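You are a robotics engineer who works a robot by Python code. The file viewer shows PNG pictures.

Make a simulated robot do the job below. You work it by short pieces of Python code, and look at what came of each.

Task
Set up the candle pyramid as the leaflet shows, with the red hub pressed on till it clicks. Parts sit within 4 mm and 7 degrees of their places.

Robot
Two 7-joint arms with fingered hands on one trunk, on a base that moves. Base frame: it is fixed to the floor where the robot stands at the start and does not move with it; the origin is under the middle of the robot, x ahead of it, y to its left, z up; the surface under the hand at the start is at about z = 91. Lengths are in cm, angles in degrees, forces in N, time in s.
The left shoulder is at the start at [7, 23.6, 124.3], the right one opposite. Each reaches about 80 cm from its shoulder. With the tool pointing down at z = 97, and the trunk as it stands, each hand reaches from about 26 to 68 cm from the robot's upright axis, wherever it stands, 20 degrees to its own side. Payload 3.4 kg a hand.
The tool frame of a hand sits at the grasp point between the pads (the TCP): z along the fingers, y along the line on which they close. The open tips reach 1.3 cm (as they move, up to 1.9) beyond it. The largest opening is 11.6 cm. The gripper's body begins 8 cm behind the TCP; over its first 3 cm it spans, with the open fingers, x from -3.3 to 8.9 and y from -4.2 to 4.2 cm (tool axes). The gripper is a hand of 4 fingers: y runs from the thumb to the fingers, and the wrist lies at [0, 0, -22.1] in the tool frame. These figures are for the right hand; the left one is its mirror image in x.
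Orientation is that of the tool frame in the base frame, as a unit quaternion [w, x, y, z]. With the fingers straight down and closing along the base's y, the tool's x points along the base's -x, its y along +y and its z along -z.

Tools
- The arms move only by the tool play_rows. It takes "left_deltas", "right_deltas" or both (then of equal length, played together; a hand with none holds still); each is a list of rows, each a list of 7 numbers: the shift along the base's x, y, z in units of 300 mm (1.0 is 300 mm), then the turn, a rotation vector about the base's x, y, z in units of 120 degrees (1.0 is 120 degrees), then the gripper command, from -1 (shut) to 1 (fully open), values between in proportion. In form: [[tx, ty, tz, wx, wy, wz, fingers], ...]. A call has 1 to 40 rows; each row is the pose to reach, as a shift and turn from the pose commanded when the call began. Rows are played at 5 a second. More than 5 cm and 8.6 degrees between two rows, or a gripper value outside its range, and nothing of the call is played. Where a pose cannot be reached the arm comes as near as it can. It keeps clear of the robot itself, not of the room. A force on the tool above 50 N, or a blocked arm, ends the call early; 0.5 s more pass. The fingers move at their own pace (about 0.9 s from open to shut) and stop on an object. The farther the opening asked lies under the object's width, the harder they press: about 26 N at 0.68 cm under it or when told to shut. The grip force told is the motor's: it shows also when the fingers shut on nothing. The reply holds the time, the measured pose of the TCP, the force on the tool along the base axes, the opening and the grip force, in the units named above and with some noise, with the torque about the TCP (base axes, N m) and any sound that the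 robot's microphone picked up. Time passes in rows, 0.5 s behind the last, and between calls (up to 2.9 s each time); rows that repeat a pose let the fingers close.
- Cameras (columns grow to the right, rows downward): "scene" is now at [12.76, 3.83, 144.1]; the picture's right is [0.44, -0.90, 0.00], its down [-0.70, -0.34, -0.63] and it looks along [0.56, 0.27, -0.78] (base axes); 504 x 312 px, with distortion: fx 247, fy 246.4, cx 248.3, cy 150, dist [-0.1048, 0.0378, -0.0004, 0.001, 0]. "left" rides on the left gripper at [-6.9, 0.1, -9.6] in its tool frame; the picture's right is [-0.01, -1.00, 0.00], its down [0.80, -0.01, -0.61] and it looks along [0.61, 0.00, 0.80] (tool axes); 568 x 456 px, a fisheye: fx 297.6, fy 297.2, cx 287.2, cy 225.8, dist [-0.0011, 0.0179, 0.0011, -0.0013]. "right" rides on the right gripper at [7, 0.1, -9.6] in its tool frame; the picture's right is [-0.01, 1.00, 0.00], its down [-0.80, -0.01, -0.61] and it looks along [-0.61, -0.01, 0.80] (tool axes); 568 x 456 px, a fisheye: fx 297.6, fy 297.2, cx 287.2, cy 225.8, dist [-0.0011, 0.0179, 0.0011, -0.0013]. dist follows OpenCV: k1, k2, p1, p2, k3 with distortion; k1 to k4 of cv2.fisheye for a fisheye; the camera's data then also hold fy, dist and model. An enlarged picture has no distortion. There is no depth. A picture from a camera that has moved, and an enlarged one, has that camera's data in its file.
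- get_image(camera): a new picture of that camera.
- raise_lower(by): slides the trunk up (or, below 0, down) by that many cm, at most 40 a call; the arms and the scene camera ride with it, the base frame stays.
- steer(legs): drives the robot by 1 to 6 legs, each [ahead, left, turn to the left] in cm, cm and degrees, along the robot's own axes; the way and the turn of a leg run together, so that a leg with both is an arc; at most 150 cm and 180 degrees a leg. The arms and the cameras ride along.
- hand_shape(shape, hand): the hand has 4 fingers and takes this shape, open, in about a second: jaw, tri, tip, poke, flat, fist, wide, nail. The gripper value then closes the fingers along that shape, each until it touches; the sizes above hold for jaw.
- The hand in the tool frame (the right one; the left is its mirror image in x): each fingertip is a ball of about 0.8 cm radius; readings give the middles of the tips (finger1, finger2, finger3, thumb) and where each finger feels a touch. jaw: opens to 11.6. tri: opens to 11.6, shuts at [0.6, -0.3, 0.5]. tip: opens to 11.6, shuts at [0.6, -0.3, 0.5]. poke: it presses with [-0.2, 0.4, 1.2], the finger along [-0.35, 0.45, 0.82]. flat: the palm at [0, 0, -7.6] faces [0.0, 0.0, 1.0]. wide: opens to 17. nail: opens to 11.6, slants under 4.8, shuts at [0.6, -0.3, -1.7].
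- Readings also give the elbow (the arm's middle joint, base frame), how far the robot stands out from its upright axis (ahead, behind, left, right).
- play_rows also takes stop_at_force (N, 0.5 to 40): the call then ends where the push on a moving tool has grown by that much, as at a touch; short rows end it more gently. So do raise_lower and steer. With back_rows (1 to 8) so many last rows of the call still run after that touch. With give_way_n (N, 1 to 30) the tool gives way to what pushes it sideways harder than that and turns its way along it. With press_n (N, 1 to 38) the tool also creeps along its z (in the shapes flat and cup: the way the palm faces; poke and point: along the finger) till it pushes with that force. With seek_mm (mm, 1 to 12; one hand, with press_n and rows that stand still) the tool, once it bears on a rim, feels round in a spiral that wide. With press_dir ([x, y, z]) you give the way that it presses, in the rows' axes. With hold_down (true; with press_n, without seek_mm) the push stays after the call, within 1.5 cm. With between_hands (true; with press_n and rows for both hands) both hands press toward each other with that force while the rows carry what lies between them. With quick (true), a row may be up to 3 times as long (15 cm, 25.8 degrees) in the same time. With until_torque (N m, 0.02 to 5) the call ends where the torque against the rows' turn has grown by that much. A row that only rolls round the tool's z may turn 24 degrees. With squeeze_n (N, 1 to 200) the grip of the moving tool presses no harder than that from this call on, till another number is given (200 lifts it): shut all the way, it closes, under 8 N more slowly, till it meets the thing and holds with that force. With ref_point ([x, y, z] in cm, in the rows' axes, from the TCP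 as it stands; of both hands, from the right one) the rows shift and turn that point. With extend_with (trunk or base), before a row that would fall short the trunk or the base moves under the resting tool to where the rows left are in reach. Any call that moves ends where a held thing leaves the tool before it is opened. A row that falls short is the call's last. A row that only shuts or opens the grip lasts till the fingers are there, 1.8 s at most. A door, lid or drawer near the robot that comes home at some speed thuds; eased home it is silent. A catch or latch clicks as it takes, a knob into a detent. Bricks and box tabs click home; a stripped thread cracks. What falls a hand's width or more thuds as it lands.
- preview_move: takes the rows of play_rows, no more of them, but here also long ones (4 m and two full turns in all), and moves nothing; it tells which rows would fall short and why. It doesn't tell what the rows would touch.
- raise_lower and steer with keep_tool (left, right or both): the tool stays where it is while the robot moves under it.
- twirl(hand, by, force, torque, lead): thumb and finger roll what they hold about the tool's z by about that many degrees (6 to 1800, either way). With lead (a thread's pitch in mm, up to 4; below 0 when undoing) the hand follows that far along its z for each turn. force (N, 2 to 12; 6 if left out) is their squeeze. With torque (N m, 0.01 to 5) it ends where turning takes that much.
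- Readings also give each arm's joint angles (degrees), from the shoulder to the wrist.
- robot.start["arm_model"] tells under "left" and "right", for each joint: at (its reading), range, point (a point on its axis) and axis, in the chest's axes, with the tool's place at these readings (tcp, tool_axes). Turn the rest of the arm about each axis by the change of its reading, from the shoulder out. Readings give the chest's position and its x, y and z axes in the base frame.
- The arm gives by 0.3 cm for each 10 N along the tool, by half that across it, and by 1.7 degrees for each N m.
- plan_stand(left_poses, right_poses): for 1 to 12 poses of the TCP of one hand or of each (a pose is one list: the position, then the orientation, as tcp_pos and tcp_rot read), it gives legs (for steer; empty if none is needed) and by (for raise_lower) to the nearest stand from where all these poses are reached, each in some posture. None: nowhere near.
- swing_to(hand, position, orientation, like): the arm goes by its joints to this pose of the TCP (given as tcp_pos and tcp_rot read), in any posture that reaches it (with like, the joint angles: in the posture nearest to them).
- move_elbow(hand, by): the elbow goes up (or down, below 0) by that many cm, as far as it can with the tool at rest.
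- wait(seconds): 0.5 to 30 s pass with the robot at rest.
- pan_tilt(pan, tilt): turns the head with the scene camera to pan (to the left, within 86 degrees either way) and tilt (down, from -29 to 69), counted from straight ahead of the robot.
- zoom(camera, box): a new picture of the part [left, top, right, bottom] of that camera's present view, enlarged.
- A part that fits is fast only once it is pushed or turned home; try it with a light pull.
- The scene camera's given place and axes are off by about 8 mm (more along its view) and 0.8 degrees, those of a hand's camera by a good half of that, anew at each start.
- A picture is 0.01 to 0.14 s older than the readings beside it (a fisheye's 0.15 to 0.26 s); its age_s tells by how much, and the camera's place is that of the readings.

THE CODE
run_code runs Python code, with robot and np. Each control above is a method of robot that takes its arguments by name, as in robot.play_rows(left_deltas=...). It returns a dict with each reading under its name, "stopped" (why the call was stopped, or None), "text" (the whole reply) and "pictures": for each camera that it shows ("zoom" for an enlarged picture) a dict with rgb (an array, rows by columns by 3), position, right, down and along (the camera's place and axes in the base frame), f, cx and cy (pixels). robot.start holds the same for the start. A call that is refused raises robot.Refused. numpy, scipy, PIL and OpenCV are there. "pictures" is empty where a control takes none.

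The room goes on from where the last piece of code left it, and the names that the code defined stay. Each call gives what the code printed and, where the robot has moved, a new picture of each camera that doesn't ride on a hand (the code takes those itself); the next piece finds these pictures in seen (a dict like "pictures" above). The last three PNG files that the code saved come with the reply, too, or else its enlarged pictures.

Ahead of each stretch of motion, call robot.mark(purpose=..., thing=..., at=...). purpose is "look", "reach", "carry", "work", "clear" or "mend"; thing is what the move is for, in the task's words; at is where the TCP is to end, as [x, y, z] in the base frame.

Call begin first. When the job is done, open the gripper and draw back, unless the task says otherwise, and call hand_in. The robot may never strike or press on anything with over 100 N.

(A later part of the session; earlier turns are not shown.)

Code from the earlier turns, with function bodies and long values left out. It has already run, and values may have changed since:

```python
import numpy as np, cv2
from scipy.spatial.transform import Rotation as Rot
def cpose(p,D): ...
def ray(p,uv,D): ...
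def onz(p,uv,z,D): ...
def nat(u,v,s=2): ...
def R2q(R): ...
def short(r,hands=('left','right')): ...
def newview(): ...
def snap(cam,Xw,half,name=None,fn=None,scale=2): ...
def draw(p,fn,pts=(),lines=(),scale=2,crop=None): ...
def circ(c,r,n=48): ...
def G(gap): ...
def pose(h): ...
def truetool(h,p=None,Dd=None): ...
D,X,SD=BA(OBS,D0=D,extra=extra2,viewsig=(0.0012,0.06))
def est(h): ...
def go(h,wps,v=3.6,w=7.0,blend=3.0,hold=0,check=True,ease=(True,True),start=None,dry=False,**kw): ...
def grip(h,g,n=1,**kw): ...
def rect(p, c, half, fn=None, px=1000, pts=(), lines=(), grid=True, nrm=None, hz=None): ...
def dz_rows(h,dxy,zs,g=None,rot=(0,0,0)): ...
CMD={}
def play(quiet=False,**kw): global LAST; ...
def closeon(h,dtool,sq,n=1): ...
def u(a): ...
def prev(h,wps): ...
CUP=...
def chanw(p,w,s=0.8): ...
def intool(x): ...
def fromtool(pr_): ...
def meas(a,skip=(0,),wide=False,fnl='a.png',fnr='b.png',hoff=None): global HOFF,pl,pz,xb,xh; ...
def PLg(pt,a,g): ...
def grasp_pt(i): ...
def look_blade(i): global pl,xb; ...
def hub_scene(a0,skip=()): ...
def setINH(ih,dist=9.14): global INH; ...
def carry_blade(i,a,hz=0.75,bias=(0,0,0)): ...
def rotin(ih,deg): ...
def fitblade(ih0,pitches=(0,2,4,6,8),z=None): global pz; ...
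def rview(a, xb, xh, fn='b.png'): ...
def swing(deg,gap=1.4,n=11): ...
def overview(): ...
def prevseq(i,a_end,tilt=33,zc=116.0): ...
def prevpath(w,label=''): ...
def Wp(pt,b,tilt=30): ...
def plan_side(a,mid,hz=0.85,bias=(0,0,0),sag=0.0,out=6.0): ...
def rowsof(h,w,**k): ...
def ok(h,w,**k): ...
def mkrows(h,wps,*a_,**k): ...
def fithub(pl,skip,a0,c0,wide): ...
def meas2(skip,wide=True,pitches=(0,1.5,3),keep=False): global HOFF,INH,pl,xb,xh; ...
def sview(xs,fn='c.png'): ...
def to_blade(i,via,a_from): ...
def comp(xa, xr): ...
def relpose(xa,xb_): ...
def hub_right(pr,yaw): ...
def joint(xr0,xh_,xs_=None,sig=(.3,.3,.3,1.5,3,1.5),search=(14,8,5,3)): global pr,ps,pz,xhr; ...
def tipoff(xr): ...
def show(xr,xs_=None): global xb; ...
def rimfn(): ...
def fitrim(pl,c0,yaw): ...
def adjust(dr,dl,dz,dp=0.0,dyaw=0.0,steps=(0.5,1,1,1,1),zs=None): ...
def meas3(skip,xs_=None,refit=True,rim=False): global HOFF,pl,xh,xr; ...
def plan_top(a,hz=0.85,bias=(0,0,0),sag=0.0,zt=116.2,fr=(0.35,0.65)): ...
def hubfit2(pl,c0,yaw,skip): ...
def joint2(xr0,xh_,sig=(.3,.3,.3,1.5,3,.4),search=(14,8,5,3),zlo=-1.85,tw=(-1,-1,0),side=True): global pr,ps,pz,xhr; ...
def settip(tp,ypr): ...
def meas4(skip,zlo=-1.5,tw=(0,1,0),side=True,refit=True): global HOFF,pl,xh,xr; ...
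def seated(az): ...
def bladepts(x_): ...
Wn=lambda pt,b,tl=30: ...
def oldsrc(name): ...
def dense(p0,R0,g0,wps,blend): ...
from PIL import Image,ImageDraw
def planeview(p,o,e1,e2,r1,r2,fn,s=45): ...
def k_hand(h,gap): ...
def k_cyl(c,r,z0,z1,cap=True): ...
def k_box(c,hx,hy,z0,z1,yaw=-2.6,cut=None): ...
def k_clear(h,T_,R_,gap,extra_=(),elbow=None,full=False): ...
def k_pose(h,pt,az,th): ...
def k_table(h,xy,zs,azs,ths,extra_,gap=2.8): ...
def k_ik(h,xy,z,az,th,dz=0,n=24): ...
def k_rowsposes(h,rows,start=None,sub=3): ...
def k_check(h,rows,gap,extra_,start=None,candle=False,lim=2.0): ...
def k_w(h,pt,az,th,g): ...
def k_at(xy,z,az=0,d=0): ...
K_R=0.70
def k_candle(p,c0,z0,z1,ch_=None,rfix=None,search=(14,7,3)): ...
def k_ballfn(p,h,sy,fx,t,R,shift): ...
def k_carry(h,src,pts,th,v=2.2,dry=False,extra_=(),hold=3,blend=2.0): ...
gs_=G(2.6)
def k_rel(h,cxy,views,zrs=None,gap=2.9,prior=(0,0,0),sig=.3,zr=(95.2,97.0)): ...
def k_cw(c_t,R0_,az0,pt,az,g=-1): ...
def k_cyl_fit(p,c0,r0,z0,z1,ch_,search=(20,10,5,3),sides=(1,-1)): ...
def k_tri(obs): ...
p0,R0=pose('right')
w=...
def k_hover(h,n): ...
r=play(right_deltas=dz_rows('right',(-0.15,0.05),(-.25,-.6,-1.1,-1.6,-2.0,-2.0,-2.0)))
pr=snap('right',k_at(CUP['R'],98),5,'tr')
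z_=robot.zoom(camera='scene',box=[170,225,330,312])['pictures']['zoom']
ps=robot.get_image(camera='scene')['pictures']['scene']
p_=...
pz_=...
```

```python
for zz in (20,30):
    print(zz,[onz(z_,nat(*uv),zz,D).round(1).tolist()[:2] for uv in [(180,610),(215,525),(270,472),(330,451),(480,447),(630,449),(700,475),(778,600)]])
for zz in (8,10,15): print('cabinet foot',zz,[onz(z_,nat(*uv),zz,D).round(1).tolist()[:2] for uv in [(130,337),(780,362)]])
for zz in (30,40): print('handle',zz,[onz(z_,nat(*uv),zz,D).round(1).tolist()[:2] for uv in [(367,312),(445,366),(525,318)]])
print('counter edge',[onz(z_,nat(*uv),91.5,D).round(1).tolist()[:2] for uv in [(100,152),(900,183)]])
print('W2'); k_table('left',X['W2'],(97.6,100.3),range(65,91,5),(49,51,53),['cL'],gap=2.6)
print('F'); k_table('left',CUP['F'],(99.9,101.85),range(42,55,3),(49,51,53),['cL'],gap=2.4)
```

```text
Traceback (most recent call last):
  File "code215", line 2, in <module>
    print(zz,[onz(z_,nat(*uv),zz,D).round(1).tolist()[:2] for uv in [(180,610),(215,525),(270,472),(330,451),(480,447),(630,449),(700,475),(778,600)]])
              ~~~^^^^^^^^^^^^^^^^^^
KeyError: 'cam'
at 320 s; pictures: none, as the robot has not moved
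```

```python
ref_=snap('scene',[30,28,40],30,'ts'); print([k for k in ref_ if k not in z_])
for k in ref_:
    if k not in z_: z_[k]=ref_[k]
for zz in (20,30):
    print(zz,[onz(z_,nat(*uv),zz,D).round(1).tolist()[:2] for uv in [(180,610),(215,525),(270,472),(330,451),(480,447),(630,449),(700,475),(778,600)]])
for zz in (8,10,15): print('cabinet foot',zz,[onz(z_,nat(*uv),zz,D).round(1).tolist()[:2] for uv in [(130,337),(780,362)]])
for zz in (30,40): print('handle',zz,[onz(z_,nat(*uv),zz,D).round(1).tolist()[:2] for uv in [(367,312),(445,366),(525,318)]])
print('counter edge',[onz(z_,nat(*uv),91.5,D).round(1).tolist()[:2] for uv in [(100,152),(900,183)]])
print('W2'); k_table('left',X['W2'],(97.6,100.3),range(65,91,5),(49,51,53),['cL'],gap=2.6)
print('F'); k_table('left',CUP['F'],(99.9,101.85),range(42,55,3),(49,51,53),['cL'],gap=2.4)
```

```text
['cam', 'view', 'tcp', 'name']
20 [[18.3, 50.2], [23.5, 48.1], [26.9, 44.2], [28.2, 39.7], [28.4, 28.1], [28.1, 16.5], [26.4, 11.3], [18.4, 6.3]]
30 [[18.4, 48.5], [23.2, 46.6], [26.3, 43.0], [27.5, 38.8], [27.7, 28.1], [27.4, 17.4], [25.8, 12.5], [18.5, 7.9]]
cabinet foot 8 [[37.9, 58.7], [35.3, 2.1]]
cabinet foot 10 [[37.6, 58.3], [35.1, 2.5]]
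cabinet foot 15 [[36.9, 57.2], [34.5, 3.3]]
handle 30 [[36.5, 36.5], [32.8, 30.6], [35.9, 24.7]]
handle 40 [[35.0, 35.8], [31.7, 30.4], [34.6, 24.9]]
counter edge [[33.5, 42.8], [32.0, 11.5]]
W2
65 49: 0.3 rack/fingn | 51: 0.2 rack/fingn | 53: 0.1 rack/fingn
70 49: 0.3 rack/fingn | 51: 0.2 rack/fingn | 53: 0.1 rack/fingn
75 49: 0.3 rack/fingn | 51: 0.3 rack/fingn | 53: 0.2 rack/fingn
80 49: 0.4 rack/fingn | 51: 0.3 rack/fingn | 53: 0.3 rack/fingn
85 49: 0.4 base/fingn | 51: 0.3 base/fingn | 53: 0.2 base/fingn
90 49: 0.1 base/fingn | 51: 0.0 base/fingn | 53: -0.0 base/fingn
F
42 49: 0.5 wheel/block | 51: 0.8 wheel/block | 53: 1.2 wheel/block
45 49: 0.5 wheel/block | 51: 0.9 wheel/block | 53: 1.2 wheel/block
48 49: 0.6 wheel/block | 51: 1.0 wheel/block | 53: 1.1 roof/fingf
51 49: 0.7 roof/fingf | 51: 0.8 roof/fingf | 53: 0.9 roof/fingf
54 49: 0.5 roof/fingf | 51: 0.6 roof/fingf | 53: 0.7 col/fingf
at 320 s; pictures: 1208_zoom.png
```

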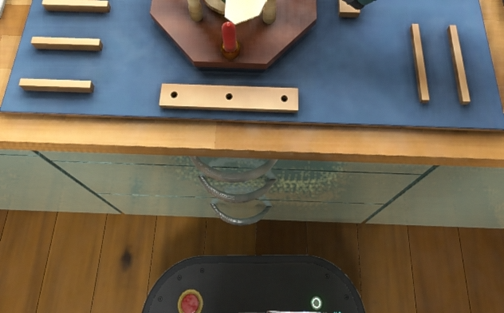

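```python
p0,R0=pose('right'); go_=G(6)
wr=[(p0+4.0*u(-100)+[0,0,0.3],R0,gs_),k_w('right',[54,13,101.5],-108,46,go_)]
rows=mkrows('right',wr,v=2.8,blend=1.5,g0=gs_); print(np.round(np.array(rows)*[30,30,30,120,120,120,1],1)); k_check('right',rows,2.6,['W2','cR','cN'],lim=2.5)
robot.mark(purpose="clear", thing="candle", at=wr[-1][0].round(1).tolist())
grip('right',gs_,n=1)
r=go('right',wr,v=2.8,blend=1.5)
robot.mark(purpose="reach", thing="candle", at=k_pose('left',k_at(X['W2'],97.6),80,51)[0].round(1).tolist())
LAST=robot.raise_lower(by=-10,keep_tool='both'); newview(); short(LAST); print(LAST['left_elbow'],LAST['right_elbow'])
```

```text
[[-0.1 -0.5  0.   0.   0.   0.  -0.6]
 [-0.3 -1.8  0.1  0.   0.   0.  -0.6]
 [-0.4 -3.9  0.3 -0.   0.  -0.5  0. ]
 [ 0.7 -5.7  0.7 -0.1  0.1 -3.   0. ]
 [ 2.  -7.3  1.1 -0.3  0.1 -5.8  0. ]
 [ 2.9 -8.3  1.3 -0.3  0.2 -7.5  0. ]
 [ 3.2 -8.7  1.4 -0.4  0.2 -8.2  0. ]]
7 rows; 0: 0.5 cR/tipf | 1: 0.6 cR/tipf | 2: 1.7 cR/tipf
  right read-cmd [-0.07 -0.09 -0.66]
t=320.9 stop=None
 right pos [50.32, 20.14, 99.03] z [ 0.126  0.712 -0.691] x [-0.115 -0.681 -0.723] F [-0.6, -0.5, 0.6] T [-0.01, 0.01, -0.02] gap 2.61 grip 0.1 q [73.5, 56.1, -104.7, 106.7, 110.9, -27.9, -143.4]
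 extra: left_mean force: [0.01, 0.04, 0.11] | right_mean force: [-0.19, 0.09, 0.32] | right joints allow a turn about the tool's z of: [350.0, -30.0]
 chest [6.39, 28.06, 133.32] base [6.1, 28.01, -0.3]
  right read-cmd [-0.07 -0.05 -0.75]
t=323.4 stop=None
 right pos [53.5, 11.5, 100.34] z [ 0.218  0.685 -0.695] x [-0.214 -0.661 -0.719] F [-0.5, 0.3, -0.7] T [0.01, -0.01, -0.01] gap 5.93 grip 0.1 q [72.4, 66.5, -100.1, 103.8, 119.4, -32.8, -151.4]
 extra: right joints allow a turn about the tool's z of: [350.0, -20.0]
 chest [6.38, 28.03, 133.31] base [6.1, 28.01, -0.3]
t=325.5 stop=None
 left pos [62.49, 43.57, 99.96] z [-0.028 -0.766 -0.642] x [-0.02  -0.642  0.767] F [0.0, 0.0, -0.1] T [0.0, 0.0, 0.0] gap 2.7 grip 0.0 q [74.7, 44.7, -81.5, 66.4, -49.1, 71.2, 7.6]
 right pos [53.54, 11.54, 100.38] z [ 0.221  0.682 -0.697] x [-0.214 -0.663 -0.717] F [-0.4, -0.2, 0.2] T [-0.03, 0.0, 0.01] gap 5.97 grip 0.1 q [85.3, 72.3, -98.1, 112.2, 117.3, -42.7, -139.1]
 chest [6.42, 27.77, 123.38] base [6.1, 28.01, -0.3]
[33.8, 68.78, 118.14] [23.96, -20.69, 122.14]
at 325 s; pictures: scene
```

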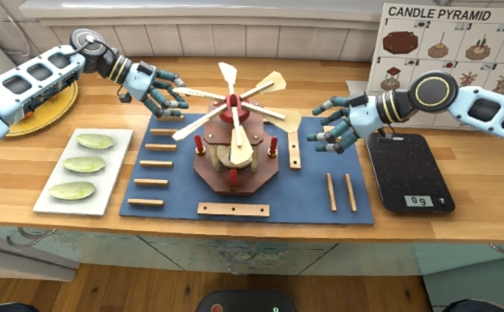

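```python
LAST=robot.steer(legs=[[0,3,-15]],keep_tool='both'); newview(); short(LAST); print(LAST['left_elbow'],LAST['right_elbow'])
for h in ('left','right'): CMD[h]=np.array(LAST[h+'_tcp_pos'],float)
TF=51
wl=[k_w('left',k_at(X['W2'],99.0,82,5),80,TF,gs_),k_w('left',k_at(X['W2'],97.72)+[-0.1,0.0,0],80,TF,gs_)]
rows=mkrows('left',wl,v=2.4,blend=2.0,g0=gs_); k_check('left',rows,2.6,['W2','cL'],lim=2.5)
wc=[k_w('left',pt,az,TF,-1) for pt,az in [(k_at(X['W2'],100.4),80),([62.3,31.9,101.6],50),(k_at(CUP['F'],101.85,47,1.5),47),(k_at(CUP['F'],101.85),47),(k_at(CUP['F'],99.9),47),(k_at(CUP['F'],100.2,47,3),47)]]
r_=prev('left',[w_[:2] for w_ in wl+wc])
pl=snap('left',k_at(X['W2'],96),8,'tl'); draw(pl,'a.png',pts=[X['W2'],X['B4'],X['B5'],X['B6']],lines=[circ(k_at(CUP['F'],96),1.05)])
pr=snap('right',k_at(X['W2'],96),8,'tr'); draw(pr,'b.png',pts=[X['W2'],X['B7'],X['B5'],X['B6']],lines=[circ(k_at(CUP['F'],96),1.05)])
```

```text
t=328.4 stop=None
 left pos [62.41, 43.73, 99.92] z [-0.026 -0.768 -0.64 ] x [-0.016 -0.639  0.769] F [-0.1, -0.3, 0.4] T [0.0, 0.03, 0.01] gap 2.7 grip 0.0 q [68.7, 72.4, -79.2, 88.7, -46.5, 61.5, 11.8]
 right pos [53.57, 11.6, 100.35] z [ 0.219  0.68  -0.7  ] x [-0.214 -0.666 -0.714] F [0.5, 0.0, 0.1] T [0.0, 0.01, -0.01] gap 5.97 grip 0.0 q [84.9, 49.0, -95.8, 95.6, 123.0, -49.0, -146.9]
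 chest [6.64, 30.82, 123.05] base [6.35, 31.43, -14.8]
[35.73, 73.68, 119.67] [21.65, -17.16, 121.39]
8 rows; 3: 1.9 rack/fingn | 4: 1.0 rack/fingn | 5: 0.6 rack/fingn | 6: 0.3 rack/fingn | 7: 0.3 rack/fingn
every row is in reach
left fingertips at the last pose, as now bent (base frame): [[61.6, 34.8, 97.2], [59.9, 33.0, 100.1], [63.0, 30.1, 100.1], [64.6, 31.9, 97.3]]
at 328 s; pictures: scene, a.png, b.png
```

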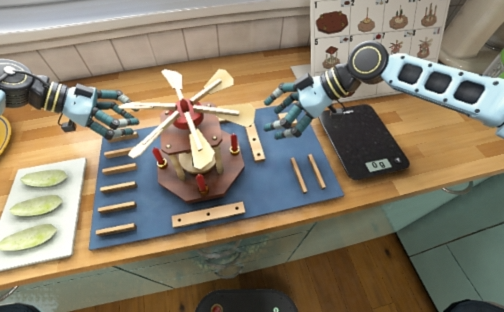

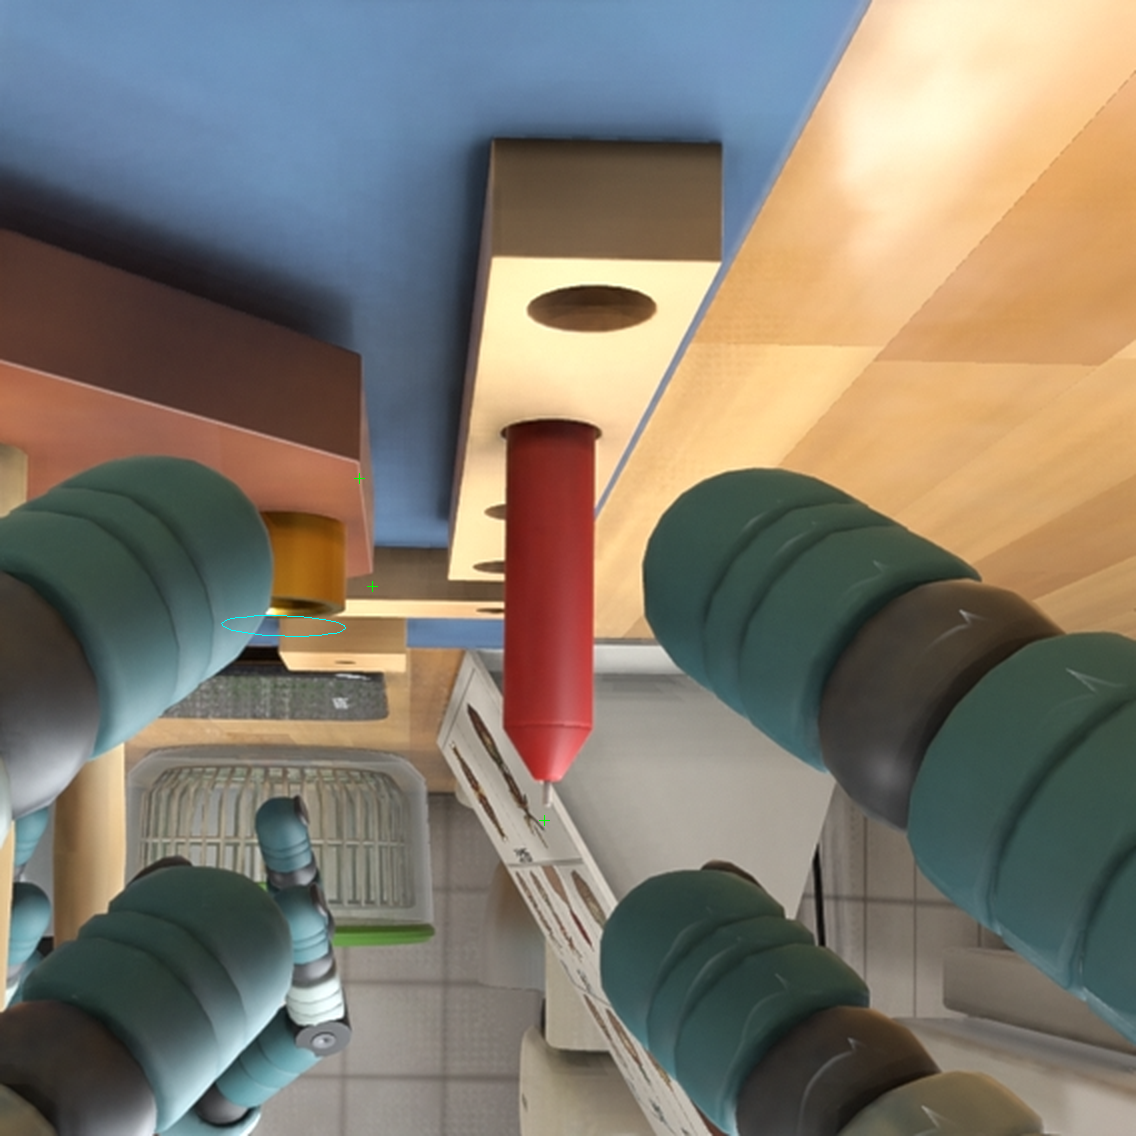

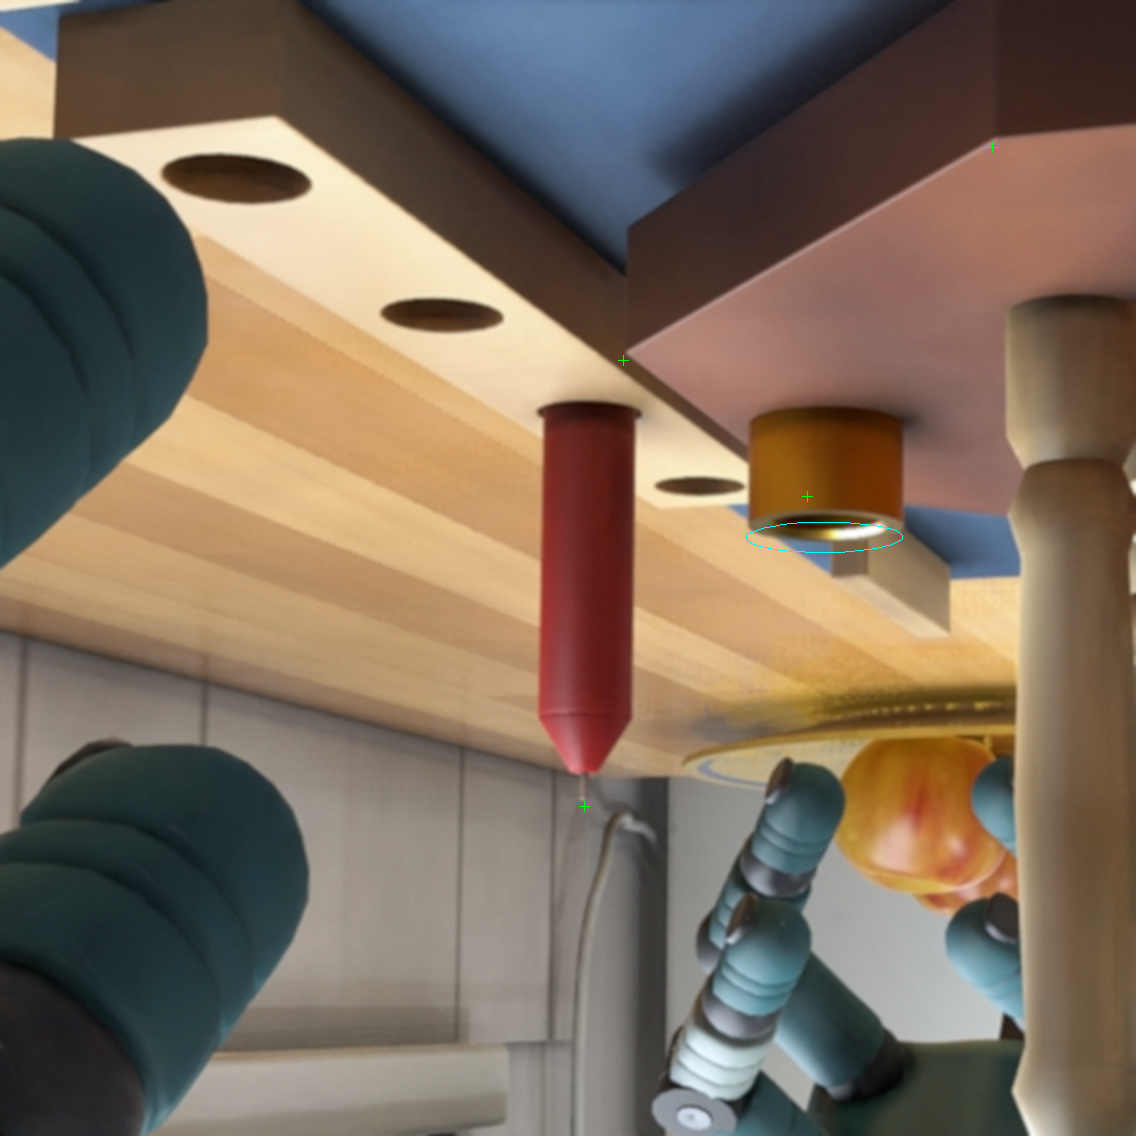

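```python
wl=[k_w('left',k_at(X['W2'],99.0,82,5),80,TF,gs_),k_w('left',k_at(X['W2'],97.66)+[-0.12,-0.05,0],80,TF,gs_)]
robot.mark(purpose="reach", thing="candle", at=wl[-1][0].round(1).tolist())
r=go('left',wl,v=2.4,blend=2.0,hold=3); print(r['left_elbow'])
pl=snap('left',k_at(X['W2'],96.8),3.4,'tl'); pr=snap('right',k_at(X['W2'],96.8),4,'tr')
d=k_rel('left',X['W2'],[pl,pr],gap=2.7,prior=(0.2,-0.19,0.0))
```

```text
left read-cmd [ 0.   -0.07 -0.19]
t=330.6 stop=None
 left pos [63.99, 33.07, 96.38] z [-0.135 -0.764 -0.631] x [-0.11  -0.621  0.776] F [1.0, -0.6, 0.0] T [-0.02, 0.03, 0.02] gap 2.7 grip 0.0 q [68.4, 51.7, -80.1, 75.5, -50.2, 61.4, 10.1]
 extra: left_mean force: [-0.1, -0.29, -0.07] | right_mean force: [-0.23, 0.19, -0.41] | left joints allow a turn about the tool's z of: [190.0, -190.0]
 chest [6.62, 30.78, 123.06] base [6.36, 31.43, -14.8]
[41.61, 66.64, 116.67]
candle: shift 0.004 r 0.717 tilt -0.1 dist 13.29 46 46
 depth by width 12.98; nominal pinch at 13.30
candle: shift 0.063 r 0.689 tilt -0.4 dist 34.31 46 46
tips fit [-0.019  0.007  0.005  2.115  0.787  0.059] in tool [ 0.201 -0.17  -0.006] 87 97 [0.006, 0.018, 0.005, 0.009, 0.007, 0.006] 
=> candle ahead -0.137, along tool y 0.069, pinch z 97.71
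at 331 s; pictures: scene, a.png, b.png
```

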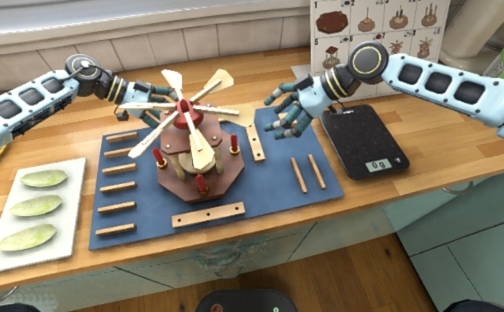

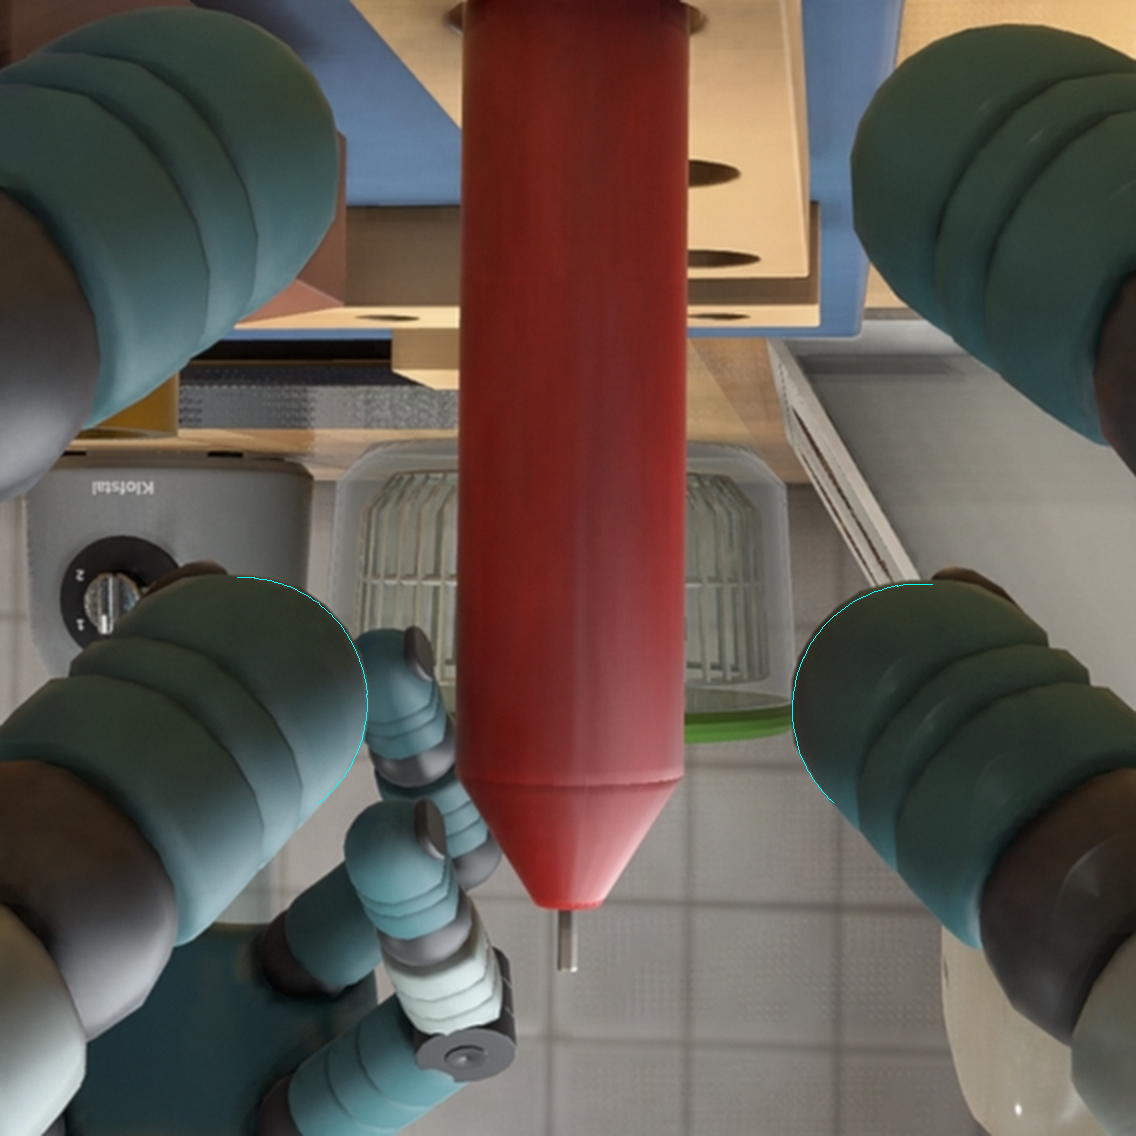

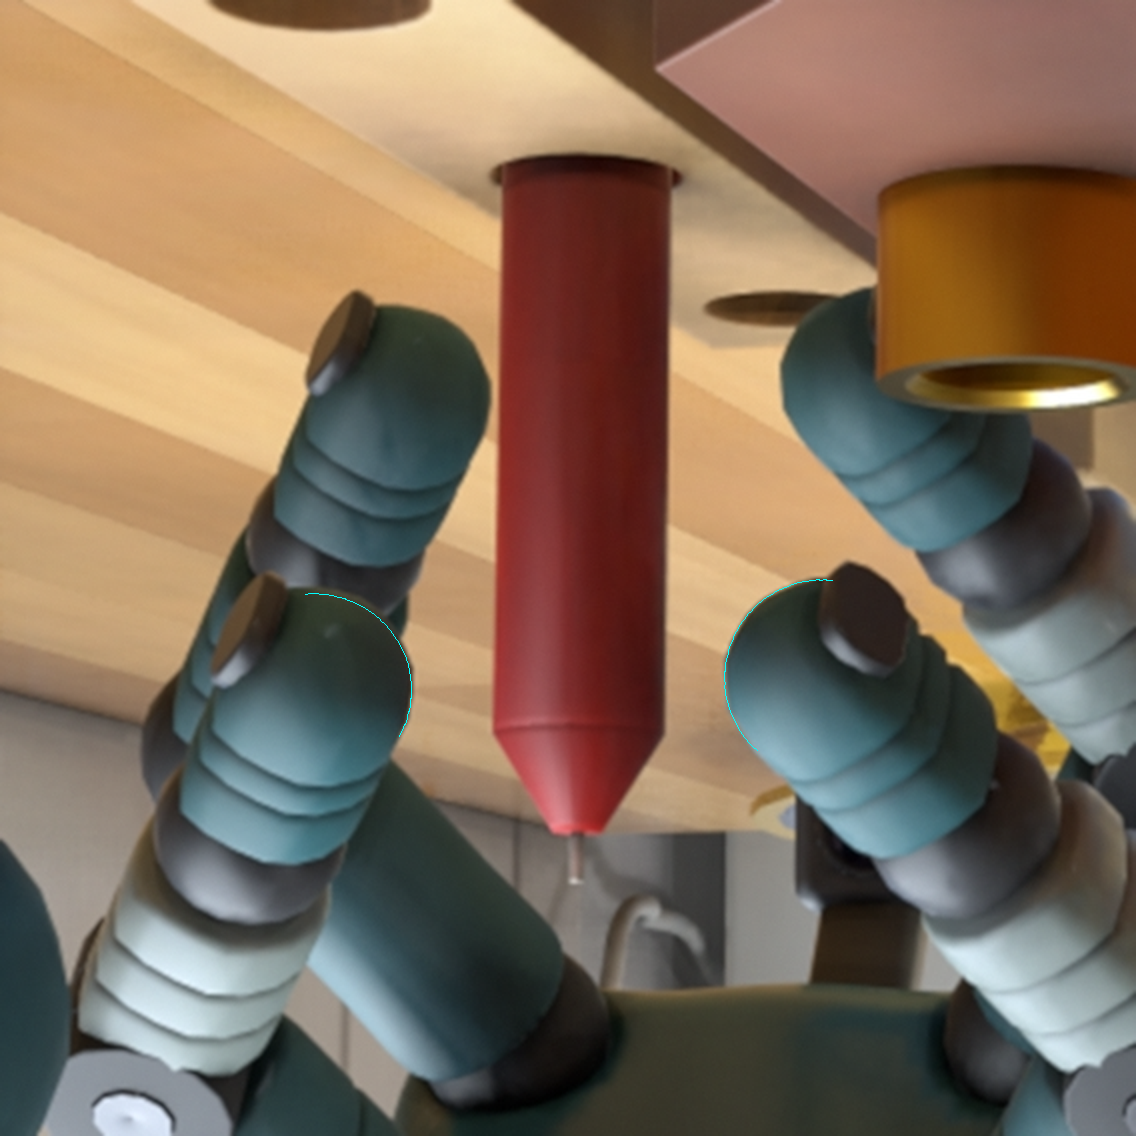

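```python
pl=snap('left',k_at(X['W2'],96.4),3.9,'tl'); draw(pl,'a.png')
pr=snap('right',k_at(X['W2'],96.4),3.6,'tr'); draw(pr,'b.png')
for p in (pl,pr):
    for ch_ in (chanw(p,(1,-1.5,0)),chanw(p,(0,-1,0)),chanw(p,(1,-1,0))):
        print([k_candle(p,X['W2'],*zr,ch_=ch_)[0][1].round(3) for zr in ((94,95),(95,96),(96,97))],end=' ; ')
    print()
```

```text
[np.float64(0.714), np.float64(0.716), np.float64(0.717)] ; [np.float64(0.714), np.float64(0.717), np.float64(0.713)] ; [np.float64(0.717), np.float64(0.715), np.float64(0.717)] ; 
[np.float64(0.689), np.float64(0.69), np.float64(0.688)] ; [np.float64(0.691), np.float64(0.691), np.float64(0.69)] ; [np.float64(0.675), np.float64(0.7), np.float64(0.67)] ;
at 331 s; pictures: a.png, b.png
```

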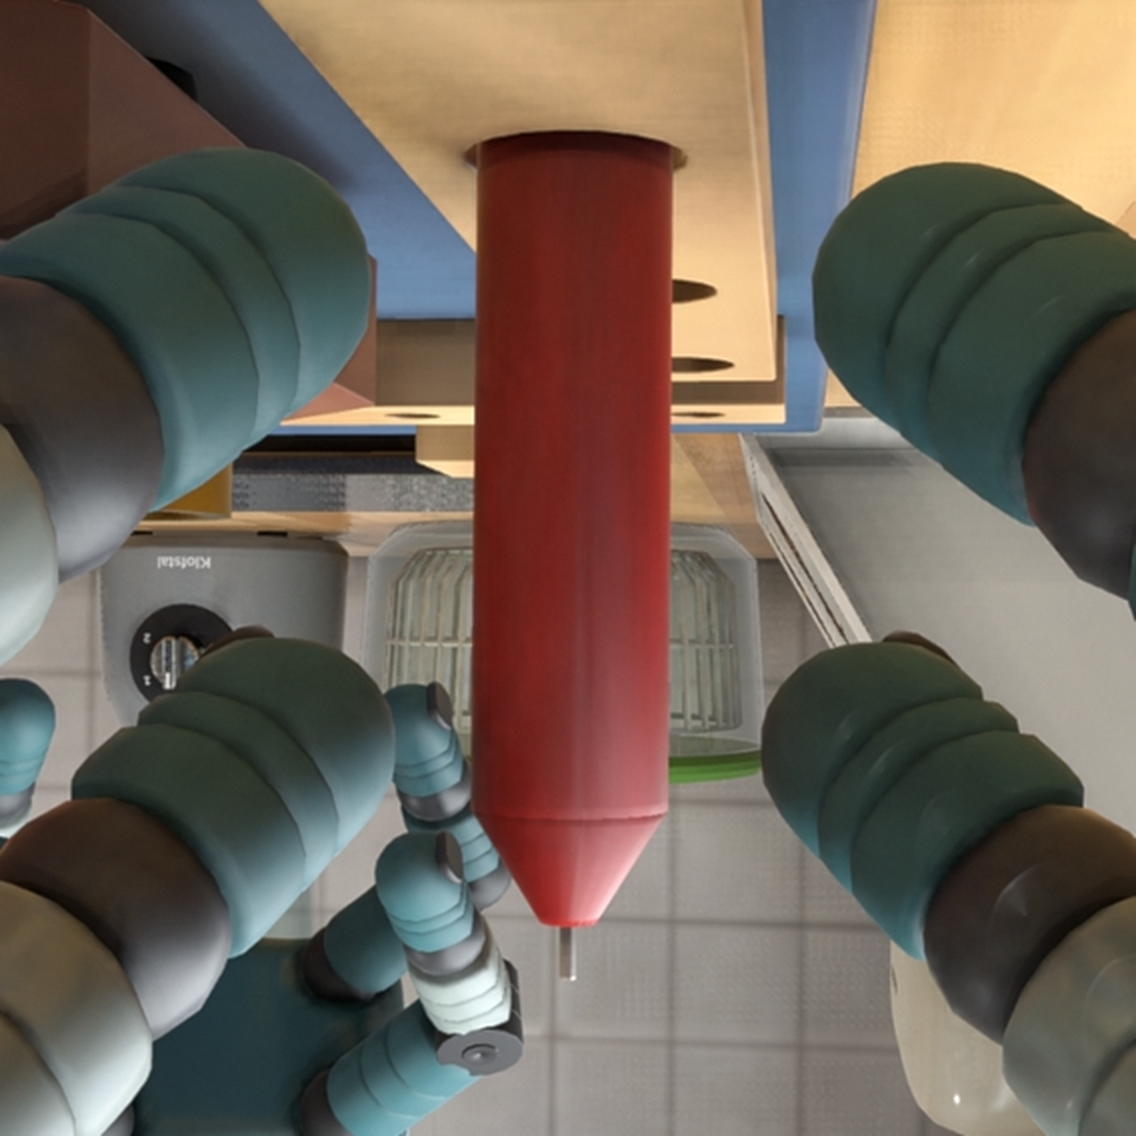

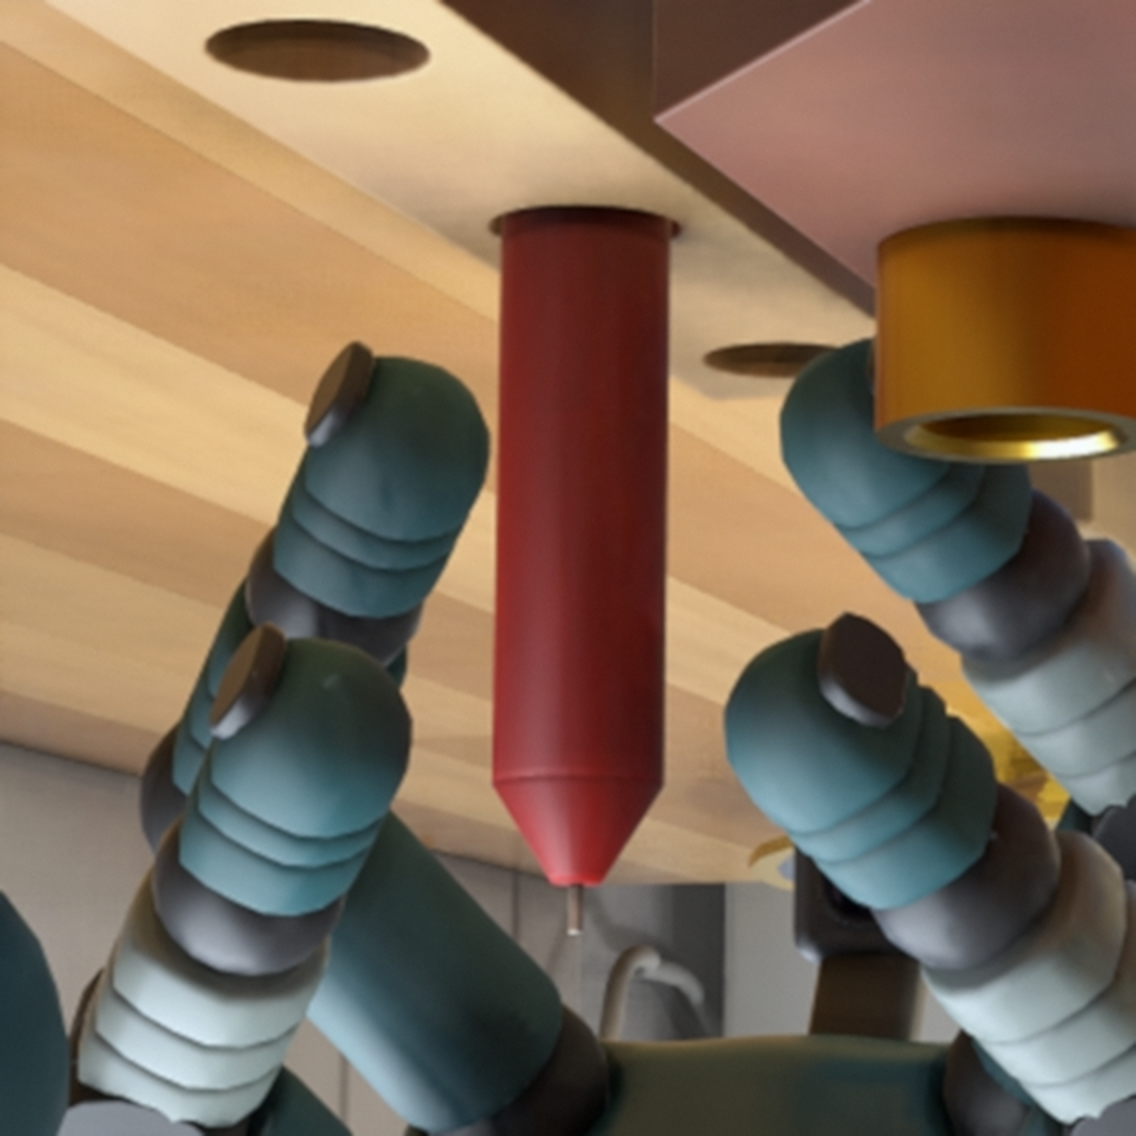

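```python
def k_tan(p,uv):
    o,d_=ray(p,nat(*uv),D); return d_[2]/np.hypot(d_[0],d_[1]),np.hypot(*(X['W2'][:2]-o[:2])),o[2]
for p,pts in ((pr,[(585,227),(579,785),(574,935)]),(pl,[(576,157),(570,813),(568,980)])):
    v=[k_tan(p,q) for q in pts]; print([round(a_[2]+a_[0]*a_[1],3) for a_ in v],'L',round(v[0][1],2),'height',round((v[2][0]-v[0][0])*v[0][1],3),round((v[1][0]-v[0][0])*v[0][1],3))
# landmarks: rack holes and base corner give the camera's place along its view
def k_ang(p,uv): o,d_=ray(p,nat(*uv),D); return o,d_/np.linalg.norm(d_)
t,R=truetool('left'); cam=cpose(pl,D)[1]
for lab,a_,b_ in (('far',(393,742),(763,747)),('near',(369,283),(813,290))):
    d1=k_ang(pl,a_)[1]; d2=k_ang(pl,b_)[1]; m=(d1+d2)/np.linalg.norm(d1+d2); print(lab,'gap angle',np.degrees(np.arccos(d1@d2)).round(3),'dir in tool',(R.T@m).round(4),np.degrees(np.arctan2((R.T@m)[0],(R.T@m)[2])).round(2))
print(R.T@(cam-t))
pw=snap('left',k_at(CUP['F'],95.5),9,'tw'); draw(pw,'a.png',pts=[X[k] for k in ('B4','B5','B6','B7','W2')],lines=[circ(k_at(CUP['F'],95.9),1.05),circ(k_at(X['Hfl'],94.5),.75),circ(k_at(X['Hfr'],94.5),.75)])
```

```text
[np.float64(93.525), np.float64(98.159), np.float64(99.379)] L 34.31 height 5.854 4.635
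[np.float64(93.345), np.float64(98.164), np.float64(99.377)] L 13.29 height 6.032 4.819
far gap angle 11.597 dir in tool [ 0.6782 -0.0095  0.7349] 42.7
near gap angle 13.768 dir in tool [ 0.4746 -0.0138  0.8801] 28.33
[-7.0491447  -0.03979961 -9.3985949 ]
at 331 s; pictures: a.png
```

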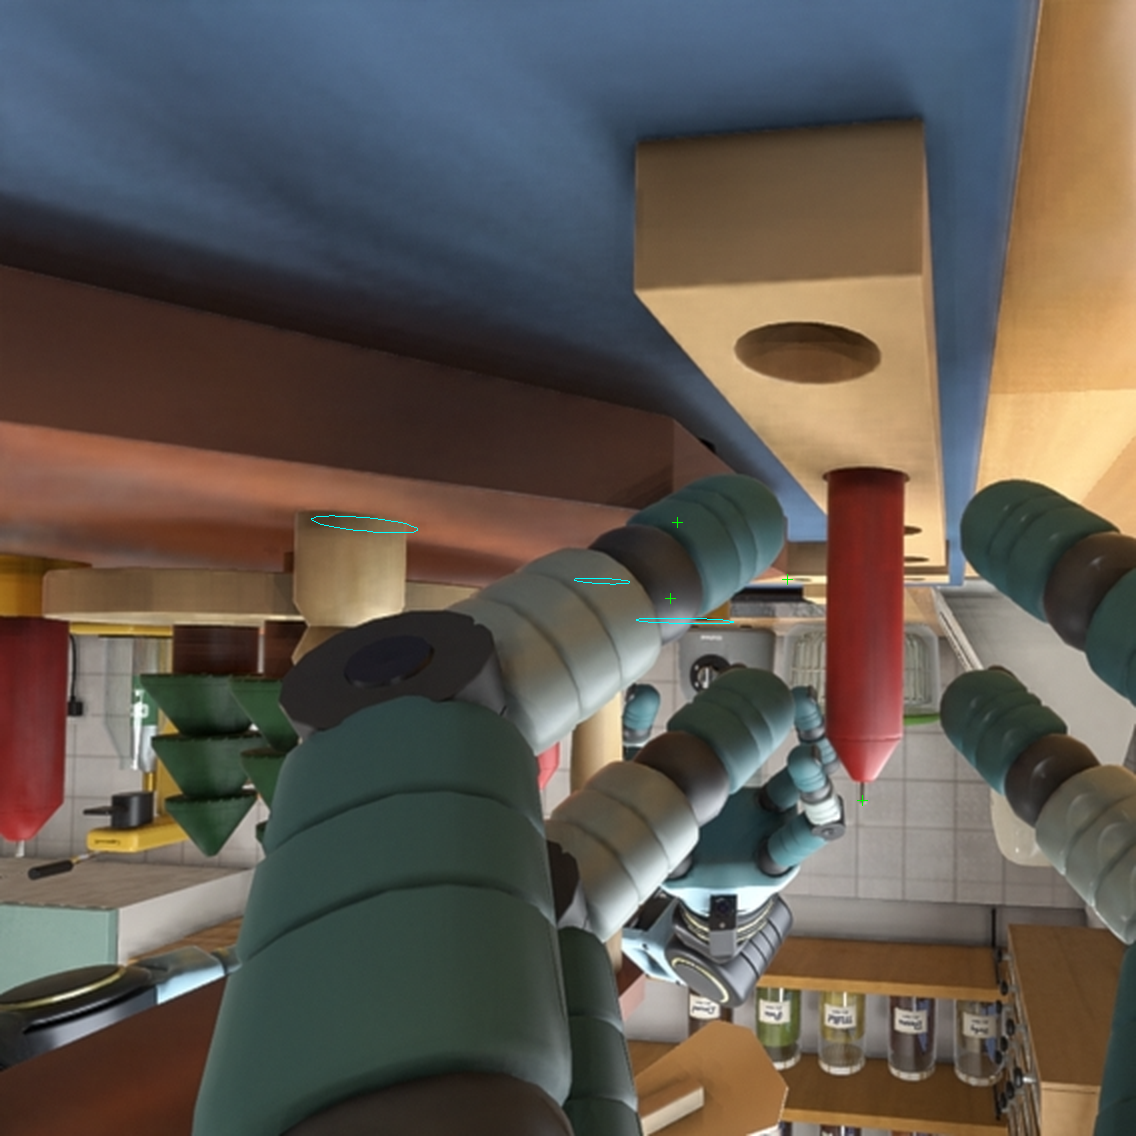

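```python
R=pose('left')[1]; ef=R[:,2]*[1,1,0]; ef/=np.linalg.norm(ef)
robot.mark(purpose="reach", thing="candle", at=np.round(pose('left')[0]-0.3*ef,1).tolist())
r=closeon('left',R.T@(-0.30*ef+0.05*R[:,1]+[0,0,0.03]),3.0,n=2); print(r['left_touch'])
pl=snap('left',k_at(X['W2'],96.3),4,'tl'); pr=snap('right',k_at(X['W2'],96.8),4,'tr')
for p in (pl,pr): x_,f_,e,L,i_=k_candle(p,X['W2'],95.6,96.6); print(x_.round(3),L*K_R/x_[1],i_['inl'],i_['n'])
draw(pl,'a.png'); draw(pr,'b.png')
```

```text
left read-cmd [ 0.09 -0.13 -0.12]
t=332.9 stop=None
 left pos [64.08, 33.32, 96.48] z [-0.135 -0.764 -0.631] x [-0.11  -0.621  0.776] F [-0.4, -0.5, 0.0] T [-0.03, 0.02, 0.01] gap 0.2 grip 2.8 q [68.4, 52.1, -80.0, 75.6, -50.0, 61.7, 9.9]
 extra: left_mean force: [0.05, -0.18, -0.01] | left_touch: [-, [1.89, 0.86, 0.58], [1.77, -0.62, 0.66], -] | right_mean force: [-0.16, -0.16, -0.08] | left joints allow a turn about the tool's z of: [190.0, -190.0]
 chest [6.63, 30.78, 123.06] base [6.36, 31.43, -14.8]
[[-1.9, 0.52, 0.47], [1.98, 1.39, 0.42], [1.95, -1.19, 0.48], [-1.79, -0.8, 0.53]]
[None, [1.89, 0.86, 0.58], [1.77, -0.62, 0.66], None]
[-0.054  0.712  0.025] 13.326364521858416 23 24
[ 0.141  0.693 -0.46 ] 34.662415299368114 26 26
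at 333 s; pictures: scene, a.png, b.png
```

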